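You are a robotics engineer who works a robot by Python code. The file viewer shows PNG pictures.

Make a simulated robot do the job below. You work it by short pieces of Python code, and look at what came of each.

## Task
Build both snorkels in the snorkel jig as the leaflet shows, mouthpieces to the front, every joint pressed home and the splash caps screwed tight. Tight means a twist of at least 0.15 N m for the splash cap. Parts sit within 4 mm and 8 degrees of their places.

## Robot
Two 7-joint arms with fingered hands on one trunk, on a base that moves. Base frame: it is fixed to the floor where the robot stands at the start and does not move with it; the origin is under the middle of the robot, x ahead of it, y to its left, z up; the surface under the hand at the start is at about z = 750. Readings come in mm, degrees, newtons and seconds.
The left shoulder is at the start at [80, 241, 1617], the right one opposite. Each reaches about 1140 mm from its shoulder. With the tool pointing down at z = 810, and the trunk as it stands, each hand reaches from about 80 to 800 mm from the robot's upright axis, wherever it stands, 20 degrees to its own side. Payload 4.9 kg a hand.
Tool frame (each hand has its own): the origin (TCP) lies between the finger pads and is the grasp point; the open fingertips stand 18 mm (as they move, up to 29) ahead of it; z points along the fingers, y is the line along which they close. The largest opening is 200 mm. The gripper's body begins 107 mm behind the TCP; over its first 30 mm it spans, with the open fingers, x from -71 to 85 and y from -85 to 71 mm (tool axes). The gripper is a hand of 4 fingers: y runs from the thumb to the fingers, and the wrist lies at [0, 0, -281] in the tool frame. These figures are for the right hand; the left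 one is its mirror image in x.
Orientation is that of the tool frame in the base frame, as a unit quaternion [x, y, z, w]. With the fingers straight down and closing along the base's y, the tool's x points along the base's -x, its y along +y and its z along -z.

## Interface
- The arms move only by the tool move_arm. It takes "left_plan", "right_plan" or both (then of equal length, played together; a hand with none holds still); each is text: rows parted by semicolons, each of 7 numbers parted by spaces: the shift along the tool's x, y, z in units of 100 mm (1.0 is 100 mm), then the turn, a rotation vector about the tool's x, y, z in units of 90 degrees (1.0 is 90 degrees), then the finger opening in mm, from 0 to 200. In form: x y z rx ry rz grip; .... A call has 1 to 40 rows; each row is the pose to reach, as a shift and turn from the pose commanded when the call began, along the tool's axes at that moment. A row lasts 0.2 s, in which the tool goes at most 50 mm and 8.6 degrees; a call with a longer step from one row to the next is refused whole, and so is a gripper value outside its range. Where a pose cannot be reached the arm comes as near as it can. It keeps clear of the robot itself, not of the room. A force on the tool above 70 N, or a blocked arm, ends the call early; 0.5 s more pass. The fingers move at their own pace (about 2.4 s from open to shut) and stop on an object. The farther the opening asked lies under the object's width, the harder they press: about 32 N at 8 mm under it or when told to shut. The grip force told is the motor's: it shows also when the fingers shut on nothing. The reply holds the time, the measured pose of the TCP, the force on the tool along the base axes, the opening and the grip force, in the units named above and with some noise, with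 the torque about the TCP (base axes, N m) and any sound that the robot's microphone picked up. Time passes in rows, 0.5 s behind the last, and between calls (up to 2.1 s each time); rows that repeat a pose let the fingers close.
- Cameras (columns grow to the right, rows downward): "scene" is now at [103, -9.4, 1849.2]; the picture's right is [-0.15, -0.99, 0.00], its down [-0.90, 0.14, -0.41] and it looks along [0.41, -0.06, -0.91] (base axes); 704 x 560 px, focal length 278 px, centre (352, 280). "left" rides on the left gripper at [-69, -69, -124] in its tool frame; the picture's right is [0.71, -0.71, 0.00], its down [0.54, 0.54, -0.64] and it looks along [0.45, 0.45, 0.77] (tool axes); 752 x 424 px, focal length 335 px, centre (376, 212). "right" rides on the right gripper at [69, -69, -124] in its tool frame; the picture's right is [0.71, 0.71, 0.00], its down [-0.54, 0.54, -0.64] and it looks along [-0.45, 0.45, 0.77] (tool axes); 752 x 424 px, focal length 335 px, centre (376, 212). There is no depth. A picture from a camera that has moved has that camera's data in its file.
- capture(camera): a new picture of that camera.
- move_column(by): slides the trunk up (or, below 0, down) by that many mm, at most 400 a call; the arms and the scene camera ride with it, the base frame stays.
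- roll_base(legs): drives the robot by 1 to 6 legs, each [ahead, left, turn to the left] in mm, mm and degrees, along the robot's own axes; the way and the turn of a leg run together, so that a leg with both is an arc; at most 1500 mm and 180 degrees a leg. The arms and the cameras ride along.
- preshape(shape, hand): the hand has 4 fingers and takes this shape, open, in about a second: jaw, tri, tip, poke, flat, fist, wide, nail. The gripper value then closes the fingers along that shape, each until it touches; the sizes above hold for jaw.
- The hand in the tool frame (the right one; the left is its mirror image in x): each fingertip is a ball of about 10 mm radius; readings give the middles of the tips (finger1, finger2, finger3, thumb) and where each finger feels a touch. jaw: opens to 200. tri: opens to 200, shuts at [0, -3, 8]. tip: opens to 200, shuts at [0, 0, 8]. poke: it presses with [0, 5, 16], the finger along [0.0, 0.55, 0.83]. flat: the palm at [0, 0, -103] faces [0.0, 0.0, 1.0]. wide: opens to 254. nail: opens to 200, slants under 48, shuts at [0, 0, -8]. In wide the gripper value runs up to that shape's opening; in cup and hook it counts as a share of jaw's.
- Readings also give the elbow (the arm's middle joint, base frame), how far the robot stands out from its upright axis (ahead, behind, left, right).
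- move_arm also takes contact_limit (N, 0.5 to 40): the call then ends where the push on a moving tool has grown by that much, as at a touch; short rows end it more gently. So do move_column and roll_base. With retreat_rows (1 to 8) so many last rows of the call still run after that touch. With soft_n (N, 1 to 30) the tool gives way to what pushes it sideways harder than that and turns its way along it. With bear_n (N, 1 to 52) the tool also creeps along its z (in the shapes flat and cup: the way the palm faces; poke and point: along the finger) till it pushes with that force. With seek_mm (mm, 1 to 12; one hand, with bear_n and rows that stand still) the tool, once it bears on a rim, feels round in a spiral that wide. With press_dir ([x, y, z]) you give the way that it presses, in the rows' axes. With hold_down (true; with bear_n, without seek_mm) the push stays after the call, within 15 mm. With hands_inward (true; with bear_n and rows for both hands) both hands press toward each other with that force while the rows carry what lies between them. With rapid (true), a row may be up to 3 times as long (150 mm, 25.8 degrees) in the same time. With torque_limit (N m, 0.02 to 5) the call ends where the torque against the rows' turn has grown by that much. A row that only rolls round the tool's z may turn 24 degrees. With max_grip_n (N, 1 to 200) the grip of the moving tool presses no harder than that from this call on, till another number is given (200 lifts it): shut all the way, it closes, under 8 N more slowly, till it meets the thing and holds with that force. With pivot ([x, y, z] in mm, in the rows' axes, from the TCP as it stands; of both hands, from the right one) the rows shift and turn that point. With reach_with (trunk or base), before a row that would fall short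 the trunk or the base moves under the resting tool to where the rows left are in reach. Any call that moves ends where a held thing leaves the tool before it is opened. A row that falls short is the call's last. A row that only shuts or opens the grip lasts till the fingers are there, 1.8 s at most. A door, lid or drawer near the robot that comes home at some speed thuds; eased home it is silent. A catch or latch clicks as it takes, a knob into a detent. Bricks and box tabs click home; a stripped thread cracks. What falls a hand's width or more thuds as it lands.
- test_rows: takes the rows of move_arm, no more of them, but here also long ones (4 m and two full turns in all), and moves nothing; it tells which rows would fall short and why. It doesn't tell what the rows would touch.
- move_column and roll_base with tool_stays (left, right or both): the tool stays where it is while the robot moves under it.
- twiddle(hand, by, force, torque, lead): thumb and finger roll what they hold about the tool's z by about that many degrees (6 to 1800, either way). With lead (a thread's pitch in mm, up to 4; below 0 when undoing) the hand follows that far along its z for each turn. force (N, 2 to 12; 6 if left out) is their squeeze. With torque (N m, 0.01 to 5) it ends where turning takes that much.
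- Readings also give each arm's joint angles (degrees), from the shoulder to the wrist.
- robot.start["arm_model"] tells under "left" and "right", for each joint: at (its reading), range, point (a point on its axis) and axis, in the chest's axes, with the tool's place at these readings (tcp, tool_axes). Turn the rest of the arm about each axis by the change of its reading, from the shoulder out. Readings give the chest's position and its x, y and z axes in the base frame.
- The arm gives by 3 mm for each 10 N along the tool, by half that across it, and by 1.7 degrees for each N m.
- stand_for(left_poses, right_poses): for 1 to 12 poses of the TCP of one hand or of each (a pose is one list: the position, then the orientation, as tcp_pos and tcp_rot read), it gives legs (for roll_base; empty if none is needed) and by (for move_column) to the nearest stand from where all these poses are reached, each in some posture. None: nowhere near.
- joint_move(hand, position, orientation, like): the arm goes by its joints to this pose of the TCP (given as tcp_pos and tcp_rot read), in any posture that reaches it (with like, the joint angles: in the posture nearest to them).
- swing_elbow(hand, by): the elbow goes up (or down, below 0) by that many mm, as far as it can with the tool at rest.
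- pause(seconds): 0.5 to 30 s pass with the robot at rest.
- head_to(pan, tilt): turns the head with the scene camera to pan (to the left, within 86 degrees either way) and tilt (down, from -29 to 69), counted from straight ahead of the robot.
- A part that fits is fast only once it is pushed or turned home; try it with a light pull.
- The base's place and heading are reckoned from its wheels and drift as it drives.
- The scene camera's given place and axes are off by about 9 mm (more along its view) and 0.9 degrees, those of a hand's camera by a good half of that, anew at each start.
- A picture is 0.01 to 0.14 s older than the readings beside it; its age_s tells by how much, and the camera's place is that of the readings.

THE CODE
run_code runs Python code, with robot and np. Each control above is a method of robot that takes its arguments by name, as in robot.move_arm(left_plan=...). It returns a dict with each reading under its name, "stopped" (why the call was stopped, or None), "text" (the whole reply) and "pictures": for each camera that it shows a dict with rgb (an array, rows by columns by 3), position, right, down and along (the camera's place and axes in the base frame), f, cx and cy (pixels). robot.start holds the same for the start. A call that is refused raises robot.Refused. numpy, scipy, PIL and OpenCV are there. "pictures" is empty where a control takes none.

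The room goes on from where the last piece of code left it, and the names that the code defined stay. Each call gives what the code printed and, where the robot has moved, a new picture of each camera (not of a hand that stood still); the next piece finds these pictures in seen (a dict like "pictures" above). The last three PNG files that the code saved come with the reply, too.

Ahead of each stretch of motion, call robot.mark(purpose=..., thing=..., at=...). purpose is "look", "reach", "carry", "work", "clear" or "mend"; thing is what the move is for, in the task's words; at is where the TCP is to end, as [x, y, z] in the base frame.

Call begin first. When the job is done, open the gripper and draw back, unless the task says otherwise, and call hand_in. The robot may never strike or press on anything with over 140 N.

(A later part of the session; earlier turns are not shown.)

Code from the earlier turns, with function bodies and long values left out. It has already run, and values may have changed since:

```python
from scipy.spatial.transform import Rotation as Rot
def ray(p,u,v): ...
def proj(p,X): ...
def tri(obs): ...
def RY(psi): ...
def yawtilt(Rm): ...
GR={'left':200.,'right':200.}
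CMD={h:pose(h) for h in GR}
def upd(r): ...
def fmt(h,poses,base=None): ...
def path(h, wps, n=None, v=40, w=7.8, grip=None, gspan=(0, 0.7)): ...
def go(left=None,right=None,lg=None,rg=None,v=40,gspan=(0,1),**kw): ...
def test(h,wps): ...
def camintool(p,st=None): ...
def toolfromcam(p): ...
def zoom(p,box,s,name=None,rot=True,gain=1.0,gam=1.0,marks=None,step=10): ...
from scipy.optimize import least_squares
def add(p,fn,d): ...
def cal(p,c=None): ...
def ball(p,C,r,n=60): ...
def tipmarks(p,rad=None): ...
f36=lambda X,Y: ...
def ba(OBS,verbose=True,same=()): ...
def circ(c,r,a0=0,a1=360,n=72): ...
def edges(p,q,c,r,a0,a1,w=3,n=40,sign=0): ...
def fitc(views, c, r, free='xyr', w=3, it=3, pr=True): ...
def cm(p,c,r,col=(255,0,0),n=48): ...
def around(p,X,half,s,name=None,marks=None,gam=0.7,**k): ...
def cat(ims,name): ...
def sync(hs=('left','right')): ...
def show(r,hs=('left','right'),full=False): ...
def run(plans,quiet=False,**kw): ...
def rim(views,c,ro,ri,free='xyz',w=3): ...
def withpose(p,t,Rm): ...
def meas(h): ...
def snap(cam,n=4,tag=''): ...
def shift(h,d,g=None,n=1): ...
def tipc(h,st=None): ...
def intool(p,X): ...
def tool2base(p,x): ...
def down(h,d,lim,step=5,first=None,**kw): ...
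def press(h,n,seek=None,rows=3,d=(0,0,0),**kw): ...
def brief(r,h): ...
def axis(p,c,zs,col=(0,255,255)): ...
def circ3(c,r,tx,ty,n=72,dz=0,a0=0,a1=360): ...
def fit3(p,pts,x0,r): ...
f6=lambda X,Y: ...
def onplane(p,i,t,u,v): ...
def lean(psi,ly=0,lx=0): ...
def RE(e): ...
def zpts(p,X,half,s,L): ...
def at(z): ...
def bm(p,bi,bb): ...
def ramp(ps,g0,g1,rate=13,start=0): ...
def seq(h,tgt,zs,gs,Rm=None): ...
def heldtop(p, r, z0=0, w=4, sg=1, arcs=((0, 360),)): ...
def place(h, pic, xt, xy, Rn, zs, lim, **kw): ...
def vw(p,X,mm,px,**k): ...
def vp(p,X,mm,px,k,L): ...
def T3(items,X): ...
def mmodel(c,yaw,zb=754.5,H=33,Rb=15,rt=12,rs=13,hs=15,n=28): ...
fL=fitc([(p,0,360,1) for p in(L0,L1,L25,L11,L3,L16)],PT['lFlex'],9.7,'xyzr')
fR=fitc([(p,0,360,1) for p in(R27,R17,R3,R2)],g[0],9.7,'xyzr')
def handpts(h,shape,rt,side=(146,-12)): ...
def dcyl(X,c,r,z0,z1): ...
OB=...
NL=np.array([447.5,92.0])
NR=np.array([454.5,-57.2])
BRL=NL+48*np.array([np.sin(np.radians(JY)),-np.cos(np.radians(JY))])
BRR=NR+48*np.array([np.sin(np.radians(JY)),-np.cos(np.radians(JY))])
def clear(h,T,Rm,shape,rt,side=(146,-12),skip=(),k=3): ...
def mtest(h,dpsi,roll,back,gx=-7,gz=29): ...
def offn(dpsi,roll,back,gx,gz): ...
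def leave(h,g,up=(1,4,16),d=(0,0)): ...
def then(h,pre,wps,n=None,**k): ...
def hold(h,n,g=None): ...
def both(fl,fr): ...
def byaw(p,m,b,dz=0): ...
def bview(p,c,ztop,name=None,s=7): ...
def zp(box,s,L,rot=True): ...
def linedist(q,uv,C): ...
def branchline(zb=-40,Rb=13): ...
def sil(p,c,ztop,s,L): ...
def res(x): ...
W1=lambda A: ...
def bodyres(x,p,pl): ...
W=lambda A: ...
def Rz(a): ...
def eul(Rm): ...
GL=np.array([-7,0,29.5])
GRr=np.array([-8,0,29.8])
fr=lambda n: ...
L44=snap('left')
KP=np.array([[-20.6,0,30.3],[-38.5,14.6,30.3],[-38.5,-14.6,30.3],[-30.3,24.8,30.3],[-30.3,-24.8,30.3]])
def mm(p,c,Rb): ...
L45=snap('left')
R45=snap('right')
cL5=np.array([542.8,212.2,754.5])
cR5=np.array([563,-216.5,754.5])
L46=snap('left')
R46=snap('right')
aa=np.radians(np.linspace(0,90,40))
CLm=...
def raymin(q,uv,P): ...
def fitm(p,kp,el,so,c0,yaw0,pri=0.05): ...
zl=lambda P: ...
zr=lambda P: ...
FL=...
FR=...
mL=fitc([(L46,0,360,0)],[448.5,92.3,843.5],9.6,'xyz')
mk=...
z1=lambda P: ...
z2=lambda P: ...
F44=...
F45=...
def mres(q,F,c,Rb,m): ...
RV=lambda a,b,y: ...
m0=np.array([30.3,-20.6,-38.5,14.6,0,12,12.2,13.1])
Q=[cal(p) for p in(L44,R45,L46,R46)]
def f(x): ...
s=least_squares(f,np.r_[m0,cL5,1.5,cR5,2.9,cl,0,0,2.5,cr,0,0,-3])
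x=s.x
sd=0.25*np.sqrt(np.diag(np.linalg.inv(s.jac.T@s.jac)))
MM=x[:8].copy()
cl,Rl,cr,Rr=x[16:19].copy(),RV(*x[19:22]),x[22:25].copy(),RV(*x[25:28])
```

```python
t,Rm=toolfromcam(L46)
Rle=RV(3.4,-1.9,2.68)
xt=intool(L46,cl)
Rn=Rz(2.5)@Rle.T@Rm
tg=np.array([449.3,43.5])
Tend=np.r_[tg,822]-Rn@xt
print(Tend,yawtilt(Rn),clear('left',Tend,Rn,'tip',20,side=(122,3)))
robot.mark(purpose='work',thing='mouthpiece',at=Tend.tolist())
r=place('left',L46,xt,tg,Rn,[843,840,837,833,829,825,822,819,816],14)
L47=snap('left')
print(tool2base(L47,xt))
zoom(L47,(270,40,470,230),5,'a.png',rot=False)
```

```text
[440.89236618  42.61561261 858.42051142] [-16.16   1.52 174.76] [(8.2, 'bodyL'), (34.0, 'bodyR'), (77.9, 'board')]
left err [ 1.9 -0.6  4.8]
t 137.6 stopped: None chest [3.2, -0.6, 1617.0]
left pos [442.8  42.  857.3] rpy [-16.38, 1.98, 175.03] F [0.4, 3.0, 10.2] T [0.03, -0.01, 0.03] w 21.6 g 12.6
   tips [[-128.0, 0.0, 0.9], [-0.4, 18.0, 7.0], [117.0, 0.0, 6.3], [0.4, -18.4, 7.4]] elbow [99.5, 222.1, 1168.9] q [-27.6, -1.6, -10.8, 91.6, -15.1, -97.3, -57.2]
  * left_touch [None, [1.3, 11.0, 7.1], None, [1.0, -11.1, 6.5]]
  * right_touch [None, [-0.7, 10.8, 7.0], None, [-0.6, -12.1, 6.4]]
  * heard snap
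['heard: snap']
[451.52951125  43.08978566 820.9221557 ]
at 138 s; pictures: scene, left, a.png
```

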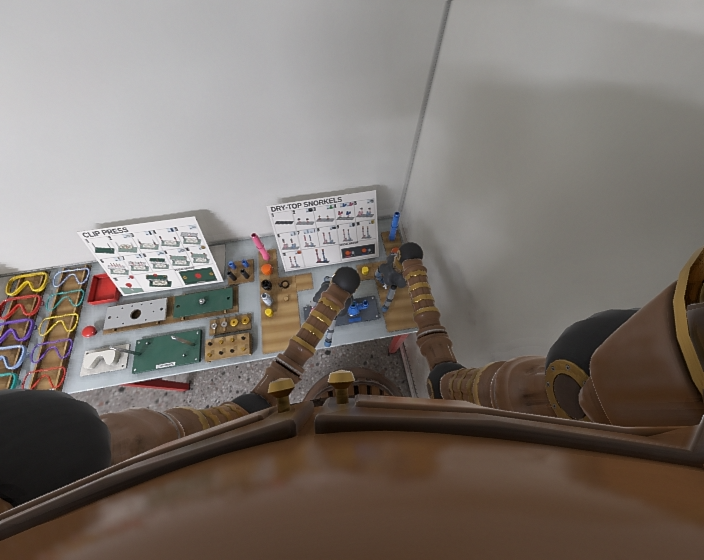

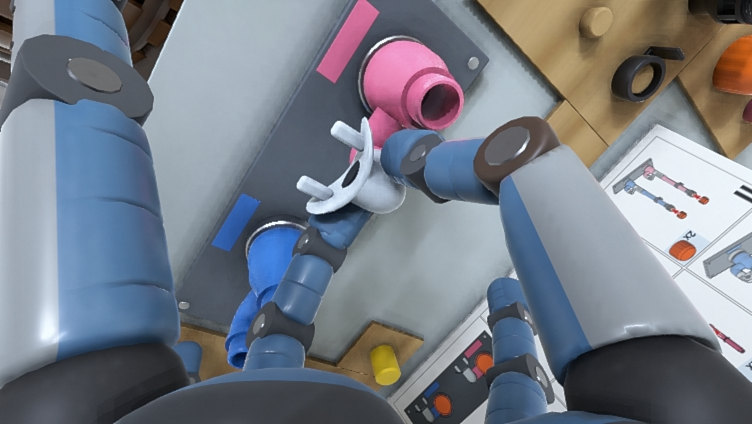

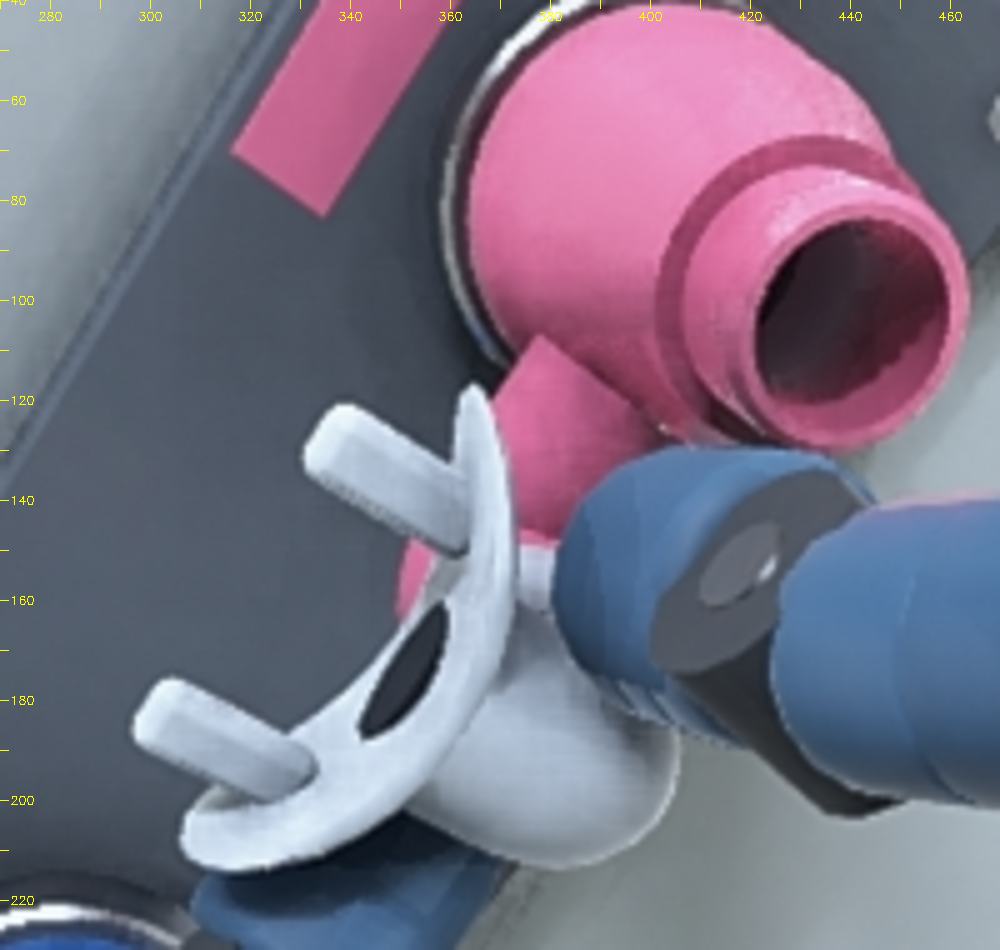

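```python
OB['mouthL']=[(np.array([449.3,43.5]),13,820,864),(np.array([427,43.]),14,838,866),(np.array([423,58.]),10,840,864),(np.array([424,28.]),10,840,864)]
t,Rm=toolfromcam(R46);xtR=intool(R46,cr)
RnR=Rz(2.5)@RV(2.2,-0.4,-2.86).T@Rm
hovR=np.r_[BRR[:2],846]-RnR@xtR
print(hovR,yawtilt(RnR),clear('right',hovR-[0,0,24],RnR,'tip',20,side=(118,6)))
p0,R0=CMD['left'];p0=p0+[1,0,4.5];u=-R0[:,2]
pre=[(p0,R0,32),(p0+u*0.5,R0,32),(p0+u*7,R0,32),(p0+u*24,R0,32)]
HL=np.array([fL[0]-3,fL[1]-3,915.])
wl=[(p0+[15,25,75],(-10,1,186)),(HL+[-25,-70,20],(-3,0,215)),(HL,(0,0,227.5))]
pr0,Rr0=CMD['right'];pr0=pr0+[-0.5,0,0]
preR=[(pr0+[0,0,3],Rr0,0),(pr0+[0,0,10],Rr0,0),(pr0+[0,0.5,22],Rr0,0),(pr0+[0,2,40],Rr0,0)]
wr=[(pr0+[-8,14,82],eul(Rr0)),(hovR+[25,-30,22],eul(RnR)),(hovR+[2,-2,8],eul(RnR)),(hovR,eul(RnR))]
n=max(then('left',pre,wl,'?'),then('right',preR,wr,'?',v=30))
pl=then('left',pre,wl,n);pl=[(p,R_,g if i<6 else 200) for i,(p,R_,g) in enumerate(pl)]
pr=then('right',preR,wr,n,v=30)
for a,b in zip(pl,pr): print(a[0].round(0),clear('left',a[0],a[1],'tip',a[2]/2+10,k=1,skip=['mouthL']),b[0].round(0),clear('right',b[0],b[1],'tip',20,side=(118,6),k=1))
robot.mark(purpose='carry',thing='mouthpiece',at=hovR.tolist())
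r=run({'left':pl,'right':pr})
L48=snap('left');R48=snap('right')
zoom(R48,(330,110,455,225),9,'b.png',rot=False,gam=0.8)
```

```text
[ 446.56444758 -107.06343621  883.21695738] [  6.25  -5.46 -11.64] [(8.2, 'bodyR'), (74.7, 'board'), (77.2, 'mouthL')]
[442.  43. 857.] [(3.8, 'bodyL')] [ 553. -217.  798.] [(8.4, 'flexR')]
[442.  42. 857.] [(4.3, 'bodyL')] [ 553. -217.  805.] [(9.6, 'flexR')]
[442.  41. 864.] [(10.3, 'bodyL')] [ 553. -216.  817.] [(13.0, 'flexR')]
[441.  36. 880.] [(26.9, 'bodyL')] [ 553. -215.  835.] [(19.0, 'flexR')]
[444.  43. 898.] [(41.2, 'bodyL')] [ 553. -213.  847.] [(25.8, 'flexR')]
[453.  59. 927.] [(67.8, 'bodyL')] [ 549. -207.  869.] [(44.8, 'flexR')]
[463.  82. 933.] [(59.7, 'bodyR')] [ 538. -195.  885.] [(67.1, 'flexR')]
[475. 113. 934.] [(88.1, 'bodyR')] [ 522. -181.  893.] [(85.4, 'bodyR')]
[488. 146. 935.] [(97.9, 'bodyL')] [ 505. -167.  900.] [(87.7, 'bodyR')]
[500. 180. 935.] [(108.4, 'bodyL')] [ 488. -153.  904.] [(78.8, 'bodyR')]
[512. 214. 935.] [(99.4, 'tubeL')] [ 471. -137.  905.] [(63.9, 'bodyR')]
[524. 246. 928.] [(98.9, 'bodyL')] [ 457. -120.  900.] [(47.5, 'bodyR')]
[532. 270. 919.] [(96.5, 'bodyL')] [ 448. -109.  891.] [(33.6, 'bodyR')]
[536. 281. 915.] [(97.0, 'bodyL')] [ 447. -107.  883.] [(26.1, 'bodyR')]
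left err [-0.8 -2.2 -1.7]
right err [-3.3 -0.4 -0.2]
t 141.4 stopped: None chest [3.3, 0.6, 1616.4]
left pos [535.3 279.  913.3] rpy [0.42, 0.14, -132.37] F [0.5, -0.6, -0.2] T [-0.01, -0.02, 0.0] w 200.0 g 0.0
   tips [[-145.8, -0.7, -13.7], [0.8, 109.7, 7.3], [146.0, 0.0, -13.0], [0.3, -110.2, 9.1]] elbow [117.2, 246.5, 1166.6] q [-5.1, -0.4, 10.0, 99.8, 0.3, -99.0, -47.2]
right pos [ 443.3 -107.5  883. ] rpy [6.47, -5.57, -12.09] F [-0.3, -0.1, -0.8] T [-0.01, -0.04, -0.01] w 22.0 g 12.6
   tips [[116.3, 0.3, 6.5], [0.6, 18.9, 6.7], [-115.9, 0.2, 7.0], [0.2, -18.6, 7.2]] elbow [8.8, -237.8, 1175.3] q [-3.7, -14.5, -11.2, 108.3, 0.5, -86.1, -63.9]
  * right_touch [None, [-1.3, 11.1, 6.8], None, [-0.1, -11.9, 6.6]]
at 141 s; pictures: scene, right, left, b.png
```

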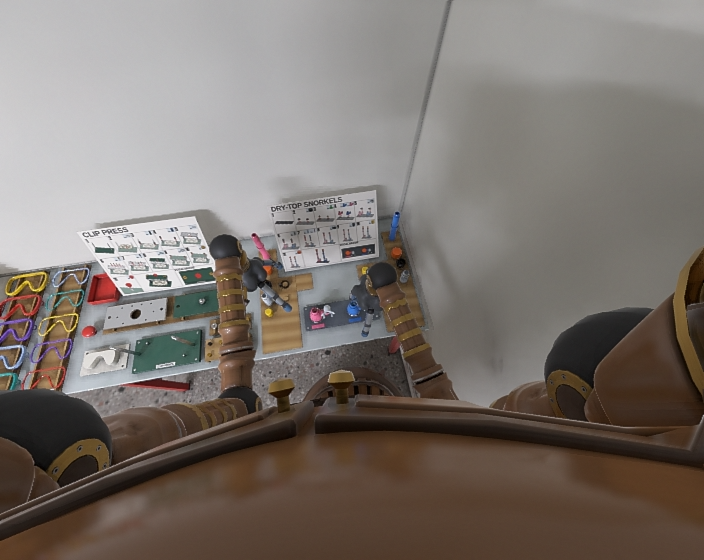

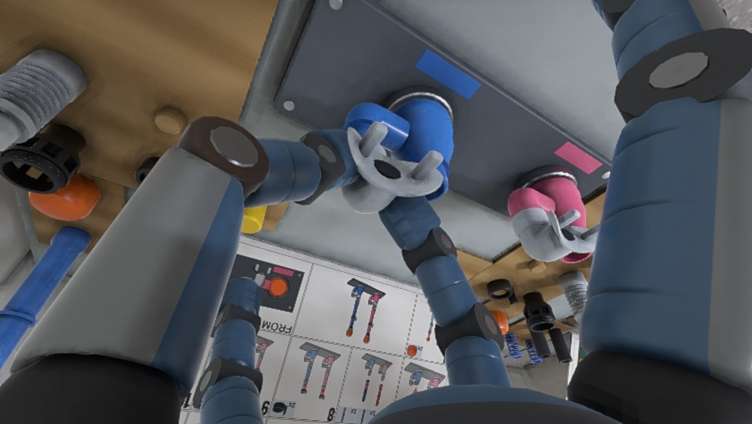

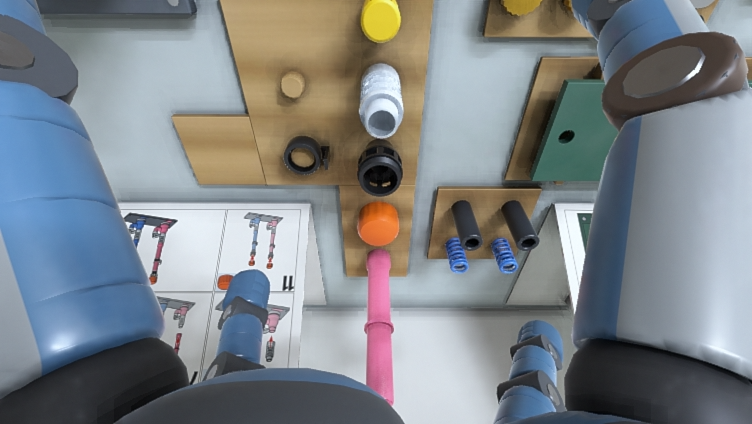

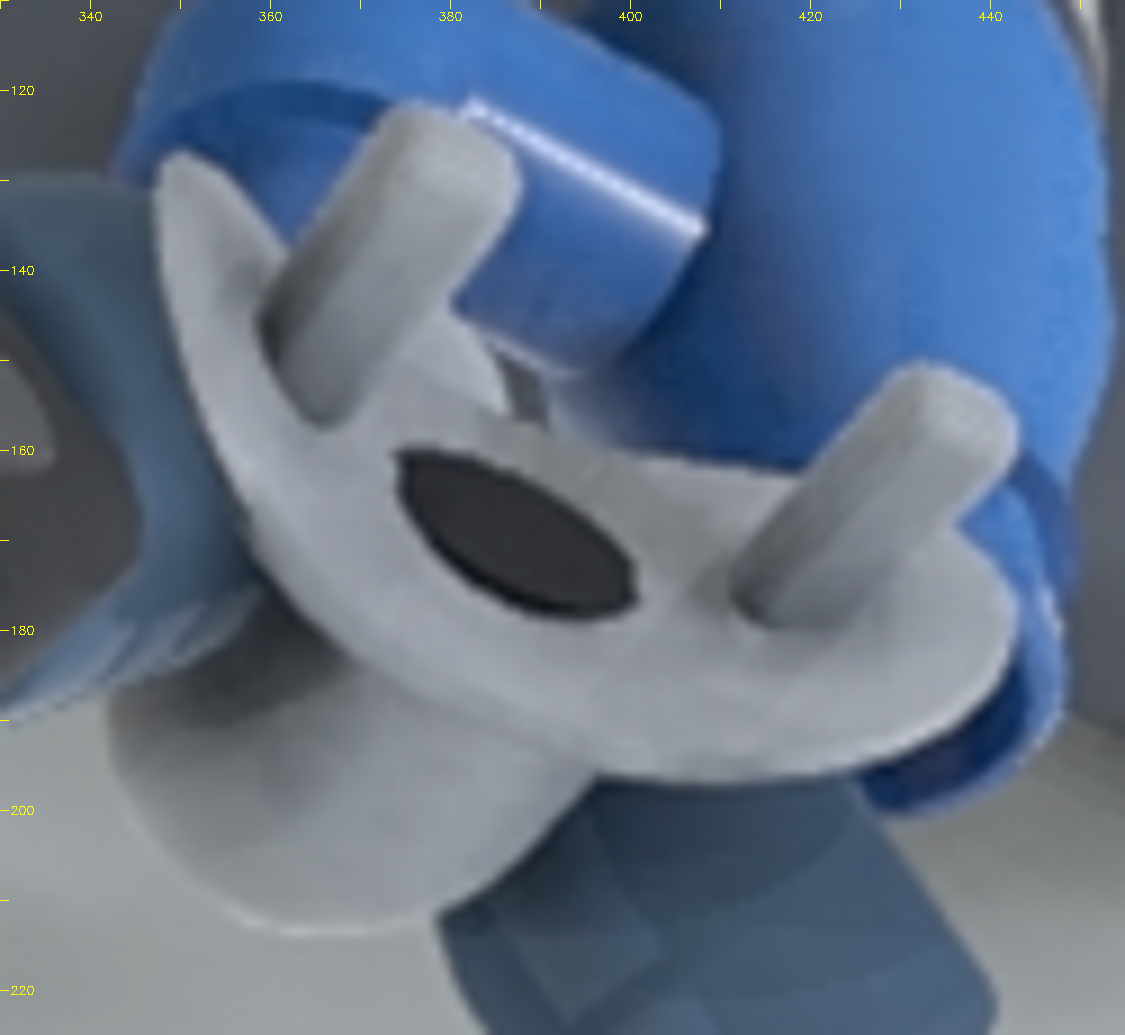

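```python
FR2=(zr([(516,532),(963,412),(460,152)]),zr([(106,710),(130,810),(190,885),(260,925),(330,936),(410,922),(490,876),(560,812),(590,778)]),zr([(458,315),(485,348),(503,385),(508,410)]))
def fitm2(p,F,c0,pri=0.03):
    q=cal(p);s=least_squares(lambda x:np.r_[mres(q,F,x[:3],RV(*x[3:]),MM),pri*x[3:5]],np.r_[c0,0,0,2.5])
    print('fit',s.x.round(2),'rms',np.sqrt(np.mean(s.fun**2)).round(2));return s.x
xr=fitm2(R48,FR2,tool2base(R48,xtR));print(tool2base(R48,xtR))
b=np.array([456.5,-105.3])
mk=[cm(R48,[*b,821.5],10,(0,255,255)),cm(R48,[*b,821.5],12.8,(255,255,0)),cm(R48,[*NR,843.5],9.6),cm(R48,[*NR,843.5],12),cm(R48,[*NR,827.5],14.5,(255,255,0)),cm(R48,[*NR,774.5],26.7,(0,255,0))]
zoom(R48,(335,80,465,215),8,'a.png',rot=False,marks=mk,gam=0.7)
around(R48,[445,50,830],55,7,'b.png')
```

```text
fit [ 453.78 -105.98  845.33   -0.55   -0.32    1.66] rms 0.04
[ 453.38629916 -105.55555426  845.81403814]
at 141 s; pictures: a.png, b.png
```

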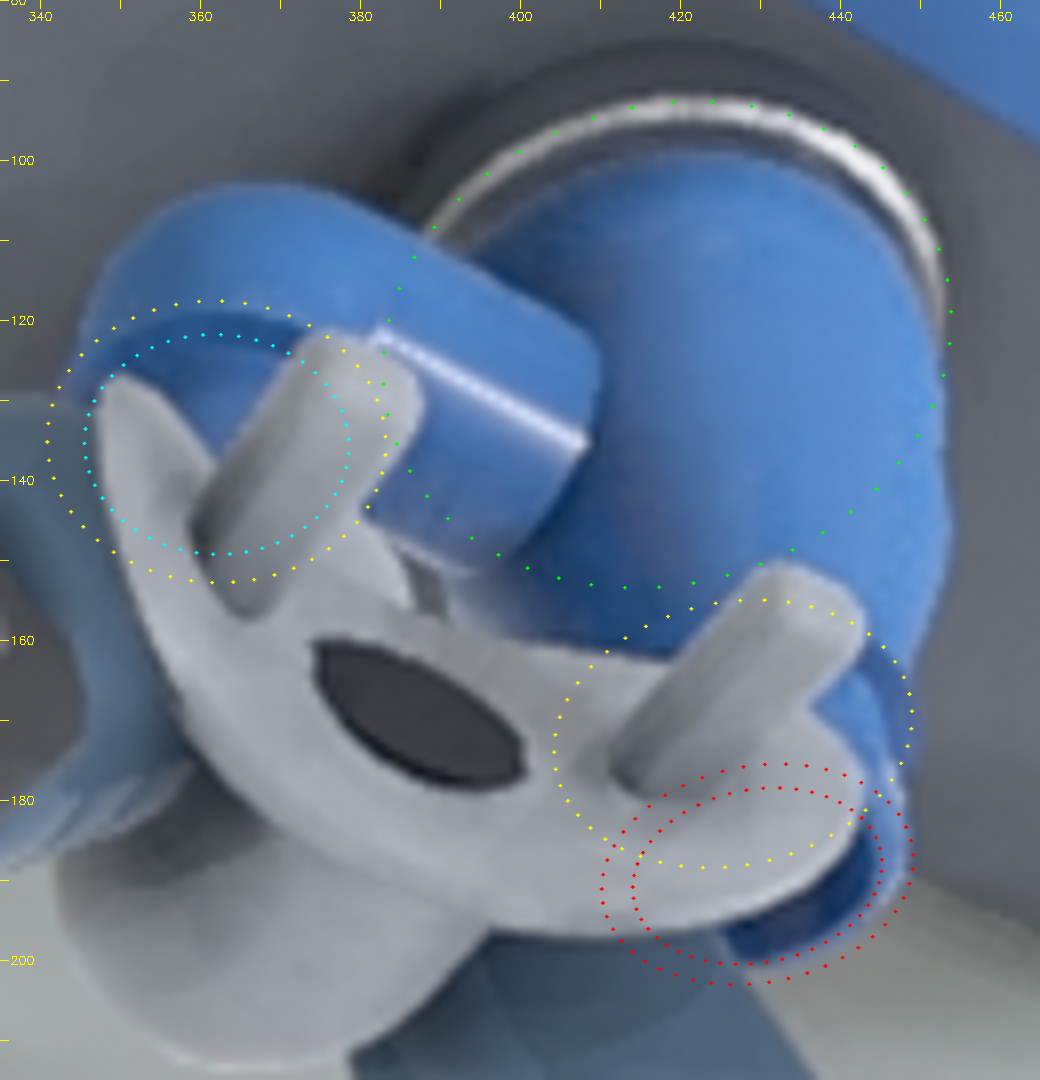

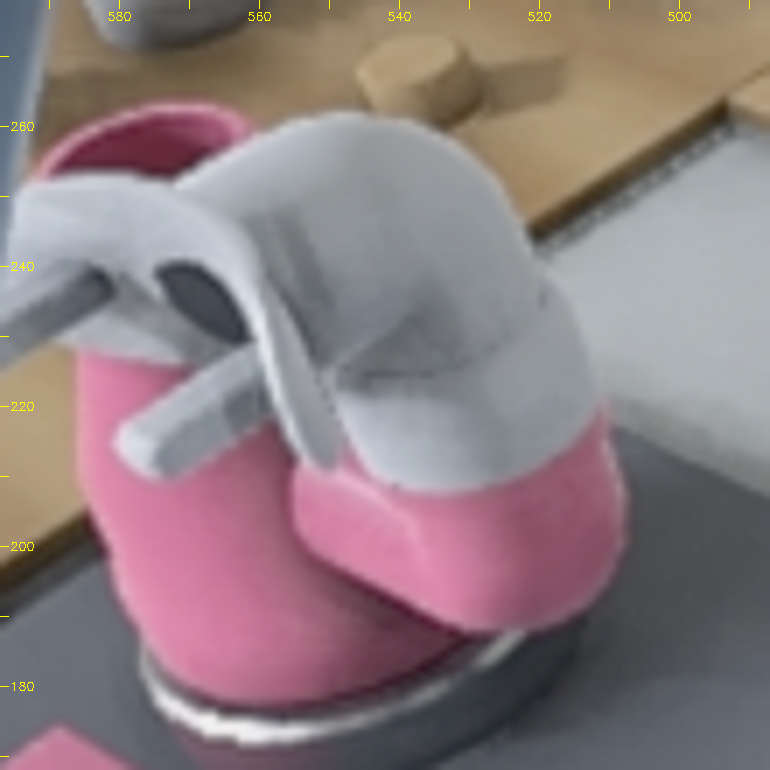

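```python
t,Rm=toolfromcam(R48)
xt=(intool(R48,xr[:3])+xtR)/2
Rn=Rz(2.5)@RV(-0.3,-0.2,1.66).T@Rm
tg=np.array([456.7,-105.3]);Tend=np.r_[tg,822]-Rn@xt
robot.mark(purpose='work',thing='mouthpiece',at=Tend.tolist())
r=place('right',R48,xt,tg,Rn,[842,839.5,837,833,829,825,822,819,816.5],14)
R49=snap('right');print(tool2base(R49,xt))
zoom(R49,(300,70,500,240),5,'a.png',rot=False,gam=0.7)
fl=fitc([(L48,0,360,0)],fL[:3],8.6,'xyz');fl=fitc([(L48,0,360,0)],fL[:3],8.6,'xyr')
zoom(L48,(330,50,430,210),6,'b.png',marks=[cm(L48,fl[:3],fl[3]),cm(L48,fl[:3],11.2),cm(L48,fl[:3]-[0,0,16],15.5,(0,255,0)),cm(L48,[fl[0],fl[1],755],15.5,(0,255,0))])
```

```text
right err [1.2 0.1 4. ]
t 143.7 stopped: None chest [1.6, 1.4, 1616.6]
right pos [ 447.8 -107.3  858. ] rpy [7.09, -5.07, -11.08] F [-3.3, 1.1, 10.5] T [0.05, -0.01, 0.01] w 22.9 g 12.8
   tips [[116.3, 0.3, 6.5], [1.4, 17.5, 7.0], [-115.9, 0.2, 7.0], [-0.4, -17.7, 7.0]] elbow [13.7, -240.6, 1173.7] q [-3.6, -13.6, -10.6, 104.0, 1.8, -83.1, -65.6]
  * right_touch [None, [-0.1, 11.6, 7.4], None, [-0.3, -10.9, 6.2]]
  * heard snap
['heard: snap']
[ 457.81866252 -104.88472198  820.48844067]
circle [536.64 283.91 838.4    8.6 ] n 37 med 0.11
circle [539.77 284.22 831.82   8.88] n 37 med 0.11
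at 144 s; pictures: scene, right, a.png, b.png
```

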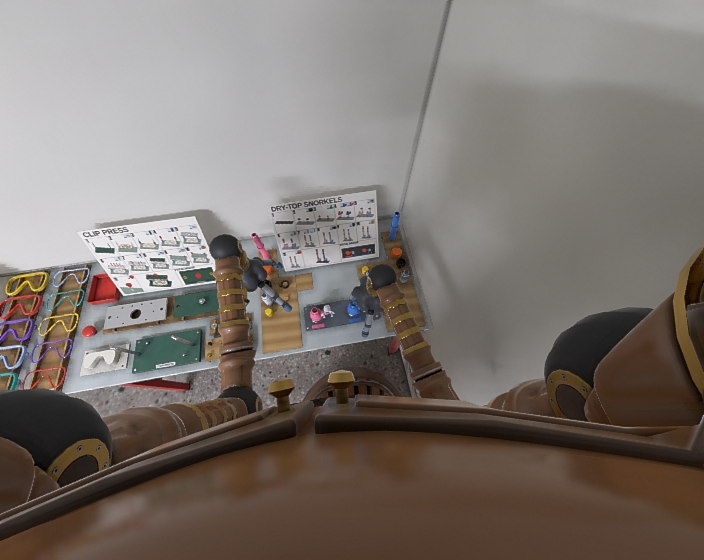

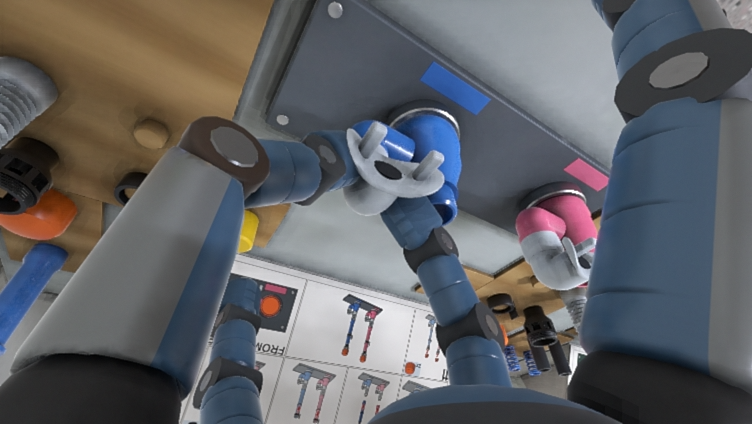

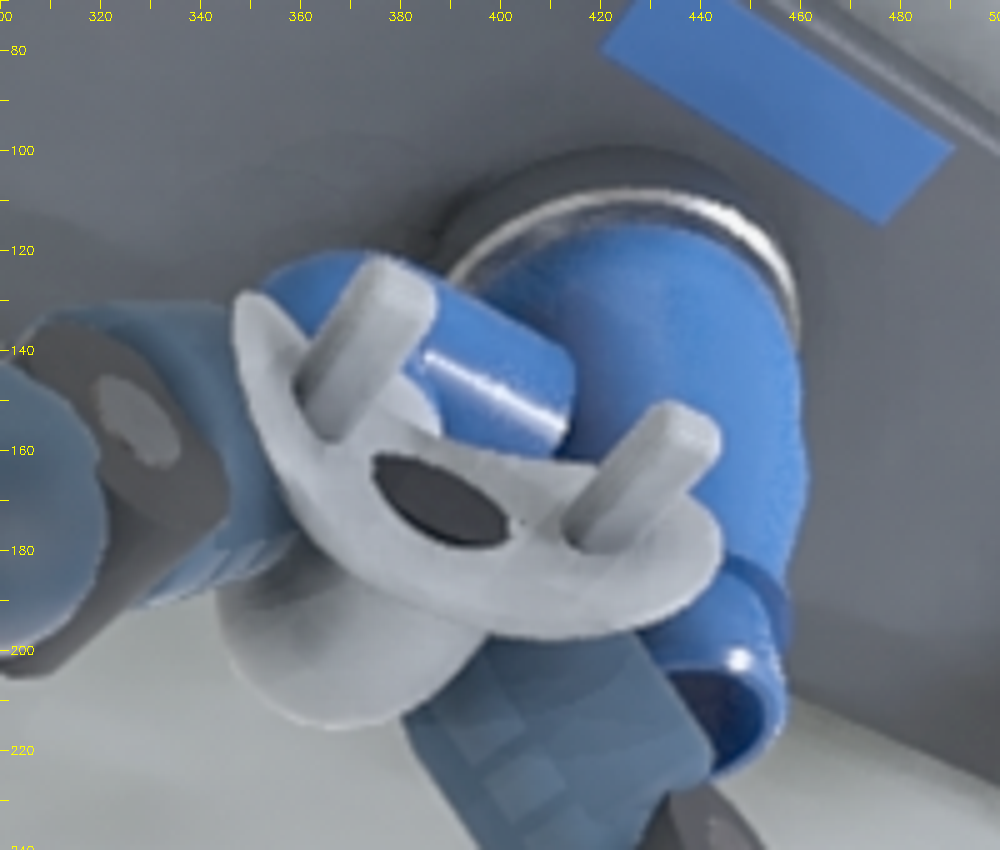

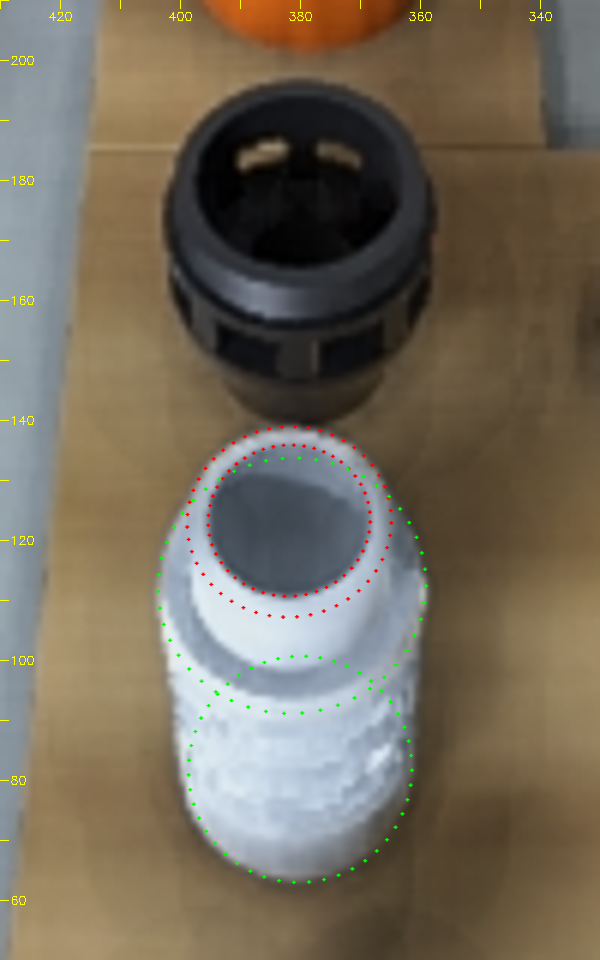

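```python
OB['mouthR']=[(c[0]+[7.4,-148.8],)+c[1:] for c in OB['mouthL']]
TfL=np.array([538.4,284.2,819.])
robot.mark(purpose='reach',thing='flex tube',at=TfL.tolist())
upd(robot.preshape(shape='jaw',hand='left'));GR['left']=200
n=14
pl=ramp(path('left',[(TfL+[0,0,60],-132.5),(TfL+[0,0,2],-132.5)],n),200,46,14)
p0,R0=CMD['right'];p0=p0+[0.3,0,3.8];u=-R0[:,2]
pre=[(p0,R0,32),(p0+u*0.5,R0,32),(p0+u*7,R0,32),(p0+u*24,R0,32)]
HR=np.array([545,-222,915.])
pr=then('right',pre,[(p0+[8,-22,62],(4,-3,-20)),(HR,lean(-43,3))],n);pr=[(p,R_,g if i<6 else 200) for i,(p,R_,g) in enumerate(pr)]
for a,b in zip(pl,pr): print(a[0].round(0),a[2],clear('left',a[0],a[1],'jaw',a[2]/2+10+8,k=1,skip=['flexL']),b[0].round(0),clear('right',b[0],b[1],'tip',b[2]/2+10,k=1,skip=['mouthR']))
r=run({'left':pl,'right':pr})
L50=snap('left');R50=snap('right')
```

```text
[536. 282. 911.] 186 [(100.4, 'bodyL')] [ 447. -107.  858.] [(3.5, 'bodyR')]
[537. 283. 904.] 172 [(93.8, 'cageL')] [ 447. -107.  858.] [(3.8, 'bodyR')]
[538. 283. 896.] 158 [(85.2, 'cageL')] [ 446. -108.  865.] [(8.7, 'bodyR')]
[538. 284. 889.] 144 [(76.2, 'cageL')] [ 444. -110.  881.] [(24.0, 'bodyR')]
[538. 284. 881.] 130 [(67.4, 'cageL')] [ 446. -113.  893.] [(35.7, 'bodyR')]
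[538. 284. 874.] 116 [(59.0, 'cageL')] [ 450. -121.  913.] [(56.8, 'bodyR')]
[538. 284. 866.] 102 [(50.8, 'cageL')] [ 457. -132.  920.] [(72.3, 'bodyR')]
[538. 284. 859.] 88 [(43.1, 'cageL')] [ 466. -145.  920.] [(75.3, 'bodyR')]
[538. 284. 852.] 74 [(36.0, 'cageL')] [ 480. -160.  919.] [(85.5, 'bodyR')]
[538. 284. 844.] 60 [(29.7, 'cageL')] [ 495. -175.  919.] [(76.2, 'wall')]
[538. 284. 837.] 46 [(24.6, 'cageL')] [ 511. -191.  918.] [(65.2, 'wall')]
[538. 284. 829.] 46 [(20.1, 'cageL')] [ 527. -206.  917.] [(53.5, 'wall')]
[538. 284. 824.] 46 [(17.6, 'cageL')] [ 539. -217.  916.] [(37.9, 'wall')]
[538. 284. 821.] 46 [(16.8, 'cageL')] [ 545. -222.  915.] [(30.8, 'wall')]
left err [ 0.9 -2.  -1.1]
right err [ 0.6 -0.2  0.3]
t 147.9 stopped: None chest [5.5, -0.2, 1616.7]
left pos [539.3 282.2 819.9] rpy [0.37, 0.09, -132.27] F [-0.6, -0.4, -1.4] T [0.03, 0.04, 0.0] w 45.5 g 0.1
   tips [[-30.2, 0.2, 7.2], [-0.3, 28.5, 7.1], [28.1, 0.5, 6.9], [0.2, -32.1, 7.1]] elbow [125.5, 244.5, 1170.5] q [-4.6, 0.7, 10.1, 85.7, 0.1, -85.9, -47.8]
right pos [ 545.6 -222.2  915.3] rpy [-2.15, -1.92, -42.68] F [0.3, 0.0, 0.0] T [0.0, -0.04, -0.03] w 199.0 g 0.1
   tips [[138.9, 0.0, -7.5], [0.3, 109.2, 8.5], [-146.1, 0.4, -13.1], [0.4, -109.5, 8.1]] elbow [129.3, -237.9, 1170.0] q [2.6, 1.2, -6.8, 98.2, -2.9, -99.5, -43.5]
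at 148 s; pictures: scene, right, left
```

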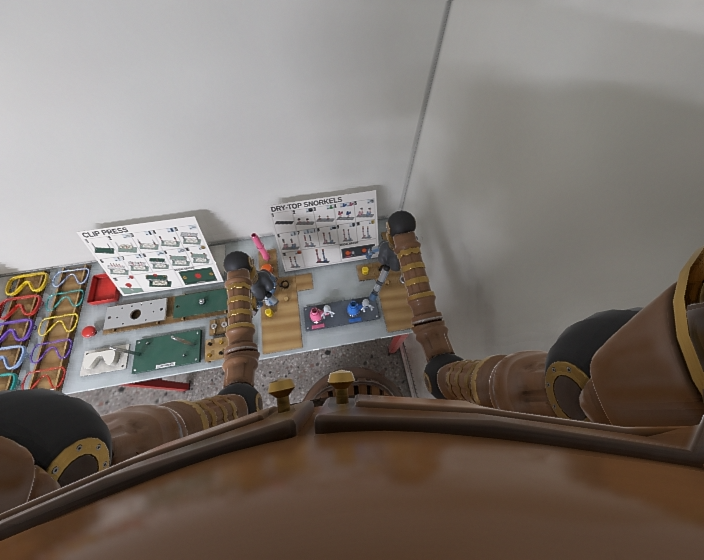

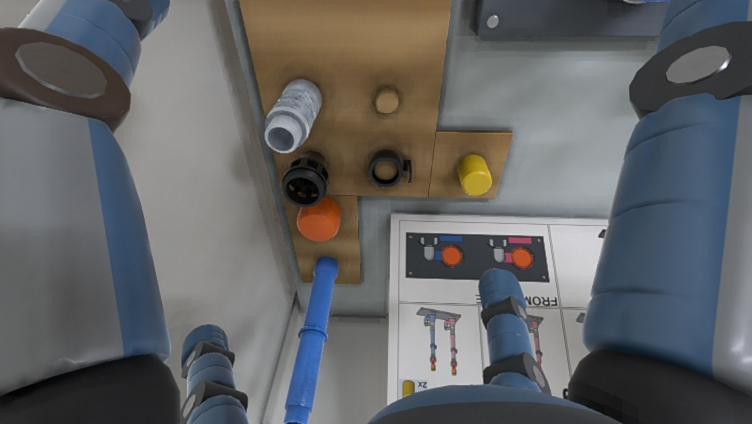

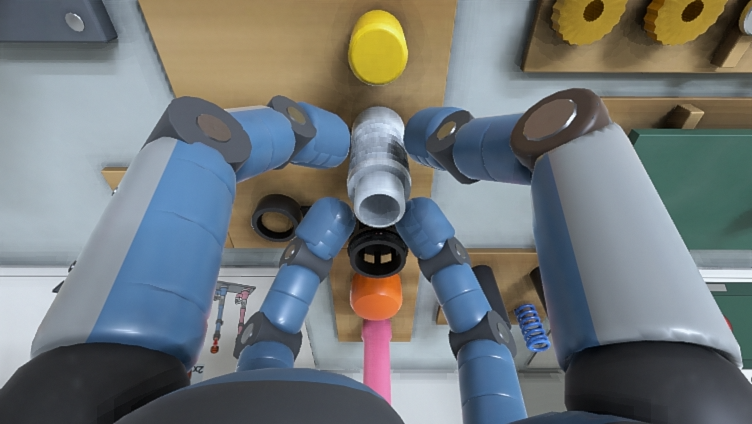

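```python
fl=fitc([(L48,100,260,0),(L50,0,360,0)],[539.6,284.2,831.8],8.8,'xyzr')
print(intool(L50,fl))
fr=fitc([(R50,0,360,0)],fR[:3],8.8,'xyr')
cat([zoom(L50,(335,95,425,240),6,marks=[cm(L50,fl[:3],fl[3]),cm(L50,fl[:3],11.2),cm(L50,fl[:3]-[0,0,14],15.5,(0,255,0)),cm(L50,[fl[0],fl[1],755],15.5,(0,255,0))],gam=1.2),
zoom(R50,(255,70,345,215),6,marks=[cm(R50,fr[:3],fr[3]),cm(R50,fr[:3],11.2),cm(R50,fr[:3]-[0,0,14],15.5,(0,255,0)),cm(R50,[fr[0],fr[1],755],15.5,(0,255,0))],gam=0.7)],'a.png')
zoom(R50,(265,240,365,424),5,'b.png',gam=0.7)
for ly in(0,4,6,8): print(ly,clear('right',np.array([564,-288,819.]),RE(lean(-43,ly)),'jaw',33,skip=['flexR']))
```

```text
circle [539.3  284.21 832.84   8.9 ] n 69 med 0.1
[  1.5   -1.32 -12.93]
circle [ 566.16 -288.74  831.27    8.98] n 40 med 0.12
0 [(6.2, 'wall'), (19.4, 'cageR'), (42.9, 'board')]
4 [(14.3, 'wall'), (19.4, 'cageR'), (42.0, 'board')]
6 [(18.5, 'wall'), (19.1, 'cageR'), (41.2, 'board')]
8 [(18.8, 'cageR'), (22.8, 'wall'), (40.4, 'board')]
at 148 s; pictures: a.png, b.png
```

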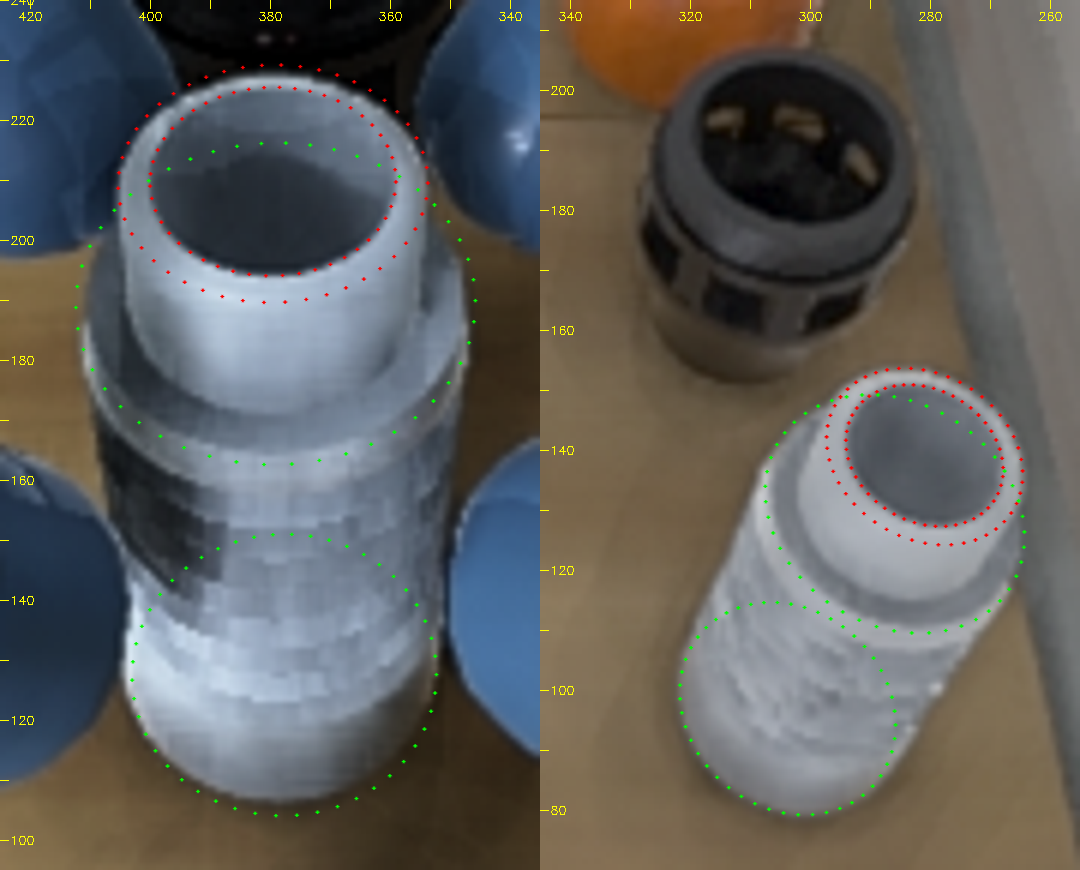

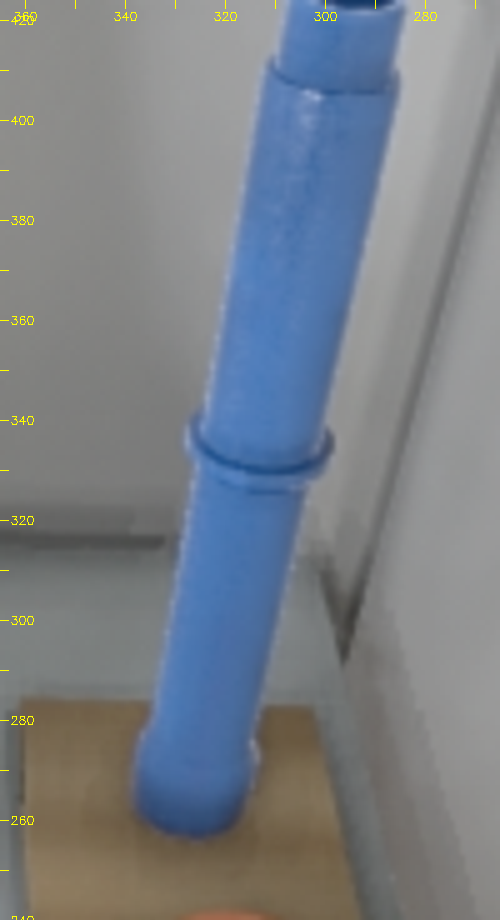

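```python
upd(robot.preshape(shape='jaw',hand='right'));GR['right']=200
CMD['left']=toolfromcam(L50)
T=np.array([539.3,284.2,819.]);Rl_=RY(-132.5)
pre=[(T,Rl_,g) for g in(38,30,20,0,0,0)]+[(T+[0,0,z],Rl_,0) for z in(3,10,24)]
hovL=np.array([447.2,91.7,917.])
wl=[(T+[-4,-14,70],-132.5),(hovL+[22,45,14],-132.5),(hovL+[1,2,6],-132.5),(hovL,-132.5)]
n=then('left',pre,wl,'?',v=34)
pl=then('left',pre,wl,n,v=34)
TfR=np.array([565.3,-288.4,819.]);eR=lean(-43,5)
prw=path('right',[(np.array([554,-252,905.]),lean(-43,4)),(TfR+[-1,6,62],eR),(TfR+[0,0,30],eR),(TfR+[0,0,1],eR)],n-2)
pr=ramp(prw+[prw[-1]]*2,200,46,14)
for a,b in zip(pl,pr): print(a[0].round(0),a[2],clear('left',a[0],a[1],'jaw',25,k=1,skip=['flexL']),b[0].round(0),b[2],clear('right',b[0],b[1],'jaw',b[2]/2+10+(10 if b[2]>46 else 0),k=2))
```

```text
[539. 284. 819.] 38 [(19.6, 'cageL')] [ 546. -226.  914.] 186 [(34.8, 'wall'), (38.9, 'mouthR')]
[539. 284. 819.] 30 [(19.6, 'cageL')] [ 549. -235.  912.] 172 [(31.8, 'wall'), (47.4, 'mouthR')]
[539. 284. 819.] 20 [(19.6, 'cageL')] [ 551. -242.  909.] 158 [(28.9, 'wall'), (54.5, 'mouthR')]
[539. 284. 819.] 0 [(19.6, 'cageL')] [ 553. -250.  906.] 144 [(26.2, 'wall'), (62.2, 'mouthR')]
[539. 284. 819.] 0 [(19.6, 'cageL')] [ 556. -258.  902.] 130 [(23.7, 'wall'), (70.1, 'flexR')]
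[539. 284. 819.] 0 [(19.6, 'cageL')] [ 558. -265.  898.] 116 [(21.4, 'wall'), (66.1, 'flexR')]
[539. 284. 822.] 0 [(20.6, 'cageL')] [ 561. -272.  894.] 102 [(19.3, 'wall'), (61.7, 'flexR')]
[539. 284. 829.] 0 [(23.4, 'cageL')] [ 563. -278.  888.] 88 [(16.6, 'wall'), (56.3, 'flexR')]
[539. 284. 843.] 0 [(31.8, 'cageL')] [ 564. -282.  881.] 74 [(15.5, 'wall'), (48.7, 'flexR')]
[539. 281. 859.] 0 [(44.6, 'cageL')] [ 565. -285.  873.] 60 [(16.4, 'wall'), (38.3, 'flexR')]
[536. 271. 888.] 0 [(70.3, 'cageL')] [ 565. -287.  864.] 46 [(17.4, 'wall'), (19.5, 'flexR')]
[526. 249. 905.] 0 [(91.1, 'cageL')] [ 565. -288.  856.] 46 [(13.8, 'flexR'), (16.3, 'wall')]
[514. 223. 916.] 0 [(109.2, 'floatL')] [ 565. -288.  847.] 46 [(10.8, 'flexR'), (16.0, 'wall')]
[500. 197. 923.] 0 [(96.8, 'bodyL')] [ 565. -288.  838.] 46 [(9.0, 'flexR'), (16.0, 'wall')]
[486. 171. 928.] 0 [(80.8, 'bodyL')] [ 565. -288.  830.] 46 [(6.3, 'flexR'), (16.0, 'wall')]
[473. 144. 931.] 0 [(70.2, 'bodyL')] [ 565. -288.  823.] 46 [(6.2, 'flexR'), (16.0, 'wall')]
[460. 117. 930.] 0 [(56.6, 'mouthL')] [ 565. -288.  820.] 46 [(6.2, 'flexR'), (16.0, 'wall')]
[450.  97. 925.] 0 [(43.7, 'mouthL')] [ 565. -288.  820.] 46 [(6.2, 'flexR'), (16.0, 'wall')]
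[447.  92. 917.] 0 [(34.7, 'mouthL')] [ 565. -288.  820.] 46 [(6.2, 'flexR'), (16.0, 'wall')]
at 149 s; pictures: scene
```

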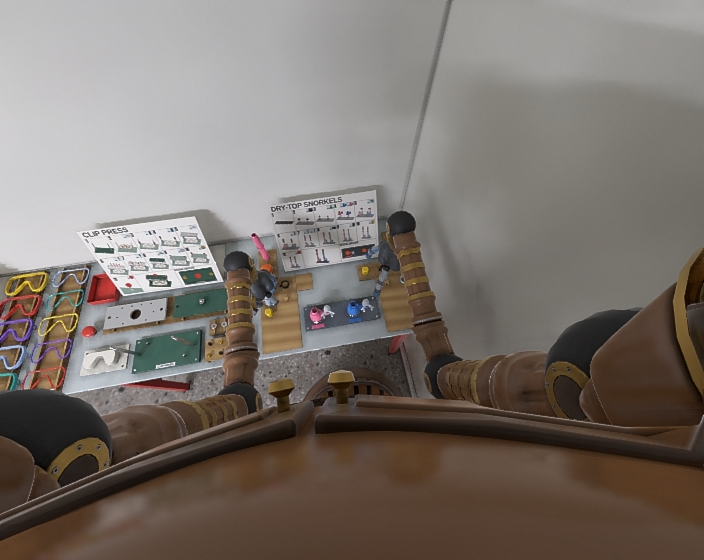

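```python
pr=[(p+[0,0.5,0],R_,max(g,50)) for p,R_,g in pr]
robot.mark(purpose='carry',thing='flex tube',at=hovL.tolist())
r=run({'left':pl,'right':pr},max_grip_n=14)
L51=snap('left');R51=snap('right')
print(r['stands out'] if 'stands out' in r else [k for k in r if 'stand' in k])
```

```text
left err [-0.7  1.2 -0.1]
right err [ 1.   0.1 -0.9]
t 153.6 stopped: None chest [3.9, -0.7, 1616.8]
left pos [446.5  92.9 916.9] rpy [-0.0, -0.13, -132.29] F [0.7, 0.2, -0.3] T [-0.02, 0.0, 0.01] w 26.4 g 13.7
   tips [[-22.2, 0.0, 6.3], [0.4, 21.7, 7.6], [21.5, -0.5, 8.2], [-1.4, -22.3, 8.0]] elbow [56.6, 240.7, 1166.9] q [-16.1, -8.0, -5.2, 108.0, -0.6, -100.0, -21.2]
right pos [ 566.3 -287.8  819.1] rpy [-3.48, -3.19, -42.66] F [0.2, 0.2, 0.6] T [0.0, 0.01, 0.01] w 48.8 g 0.0
   tips [[34.0, -0.1, 7.7], [0.2, 34.1, 8.4], [-35.2, -0.3, 8.2], [0.2, -35.7, 7.9]] elbow [155.9, -245.1, 1175.1] q [6.0, 4.6, -3.6, 80.9, -4.5, -85.0, -49.4]
  * left_touch [[-15.1, 0.4, 6.4], [-0.3, 14.4, 8.0], [16.3, -0.4, 8.1], [-0.1, -14.8, 8.0]]
[640.0, 300.0, 337.0, 357.0]
at 154 s; pictures: scene, right, left
```

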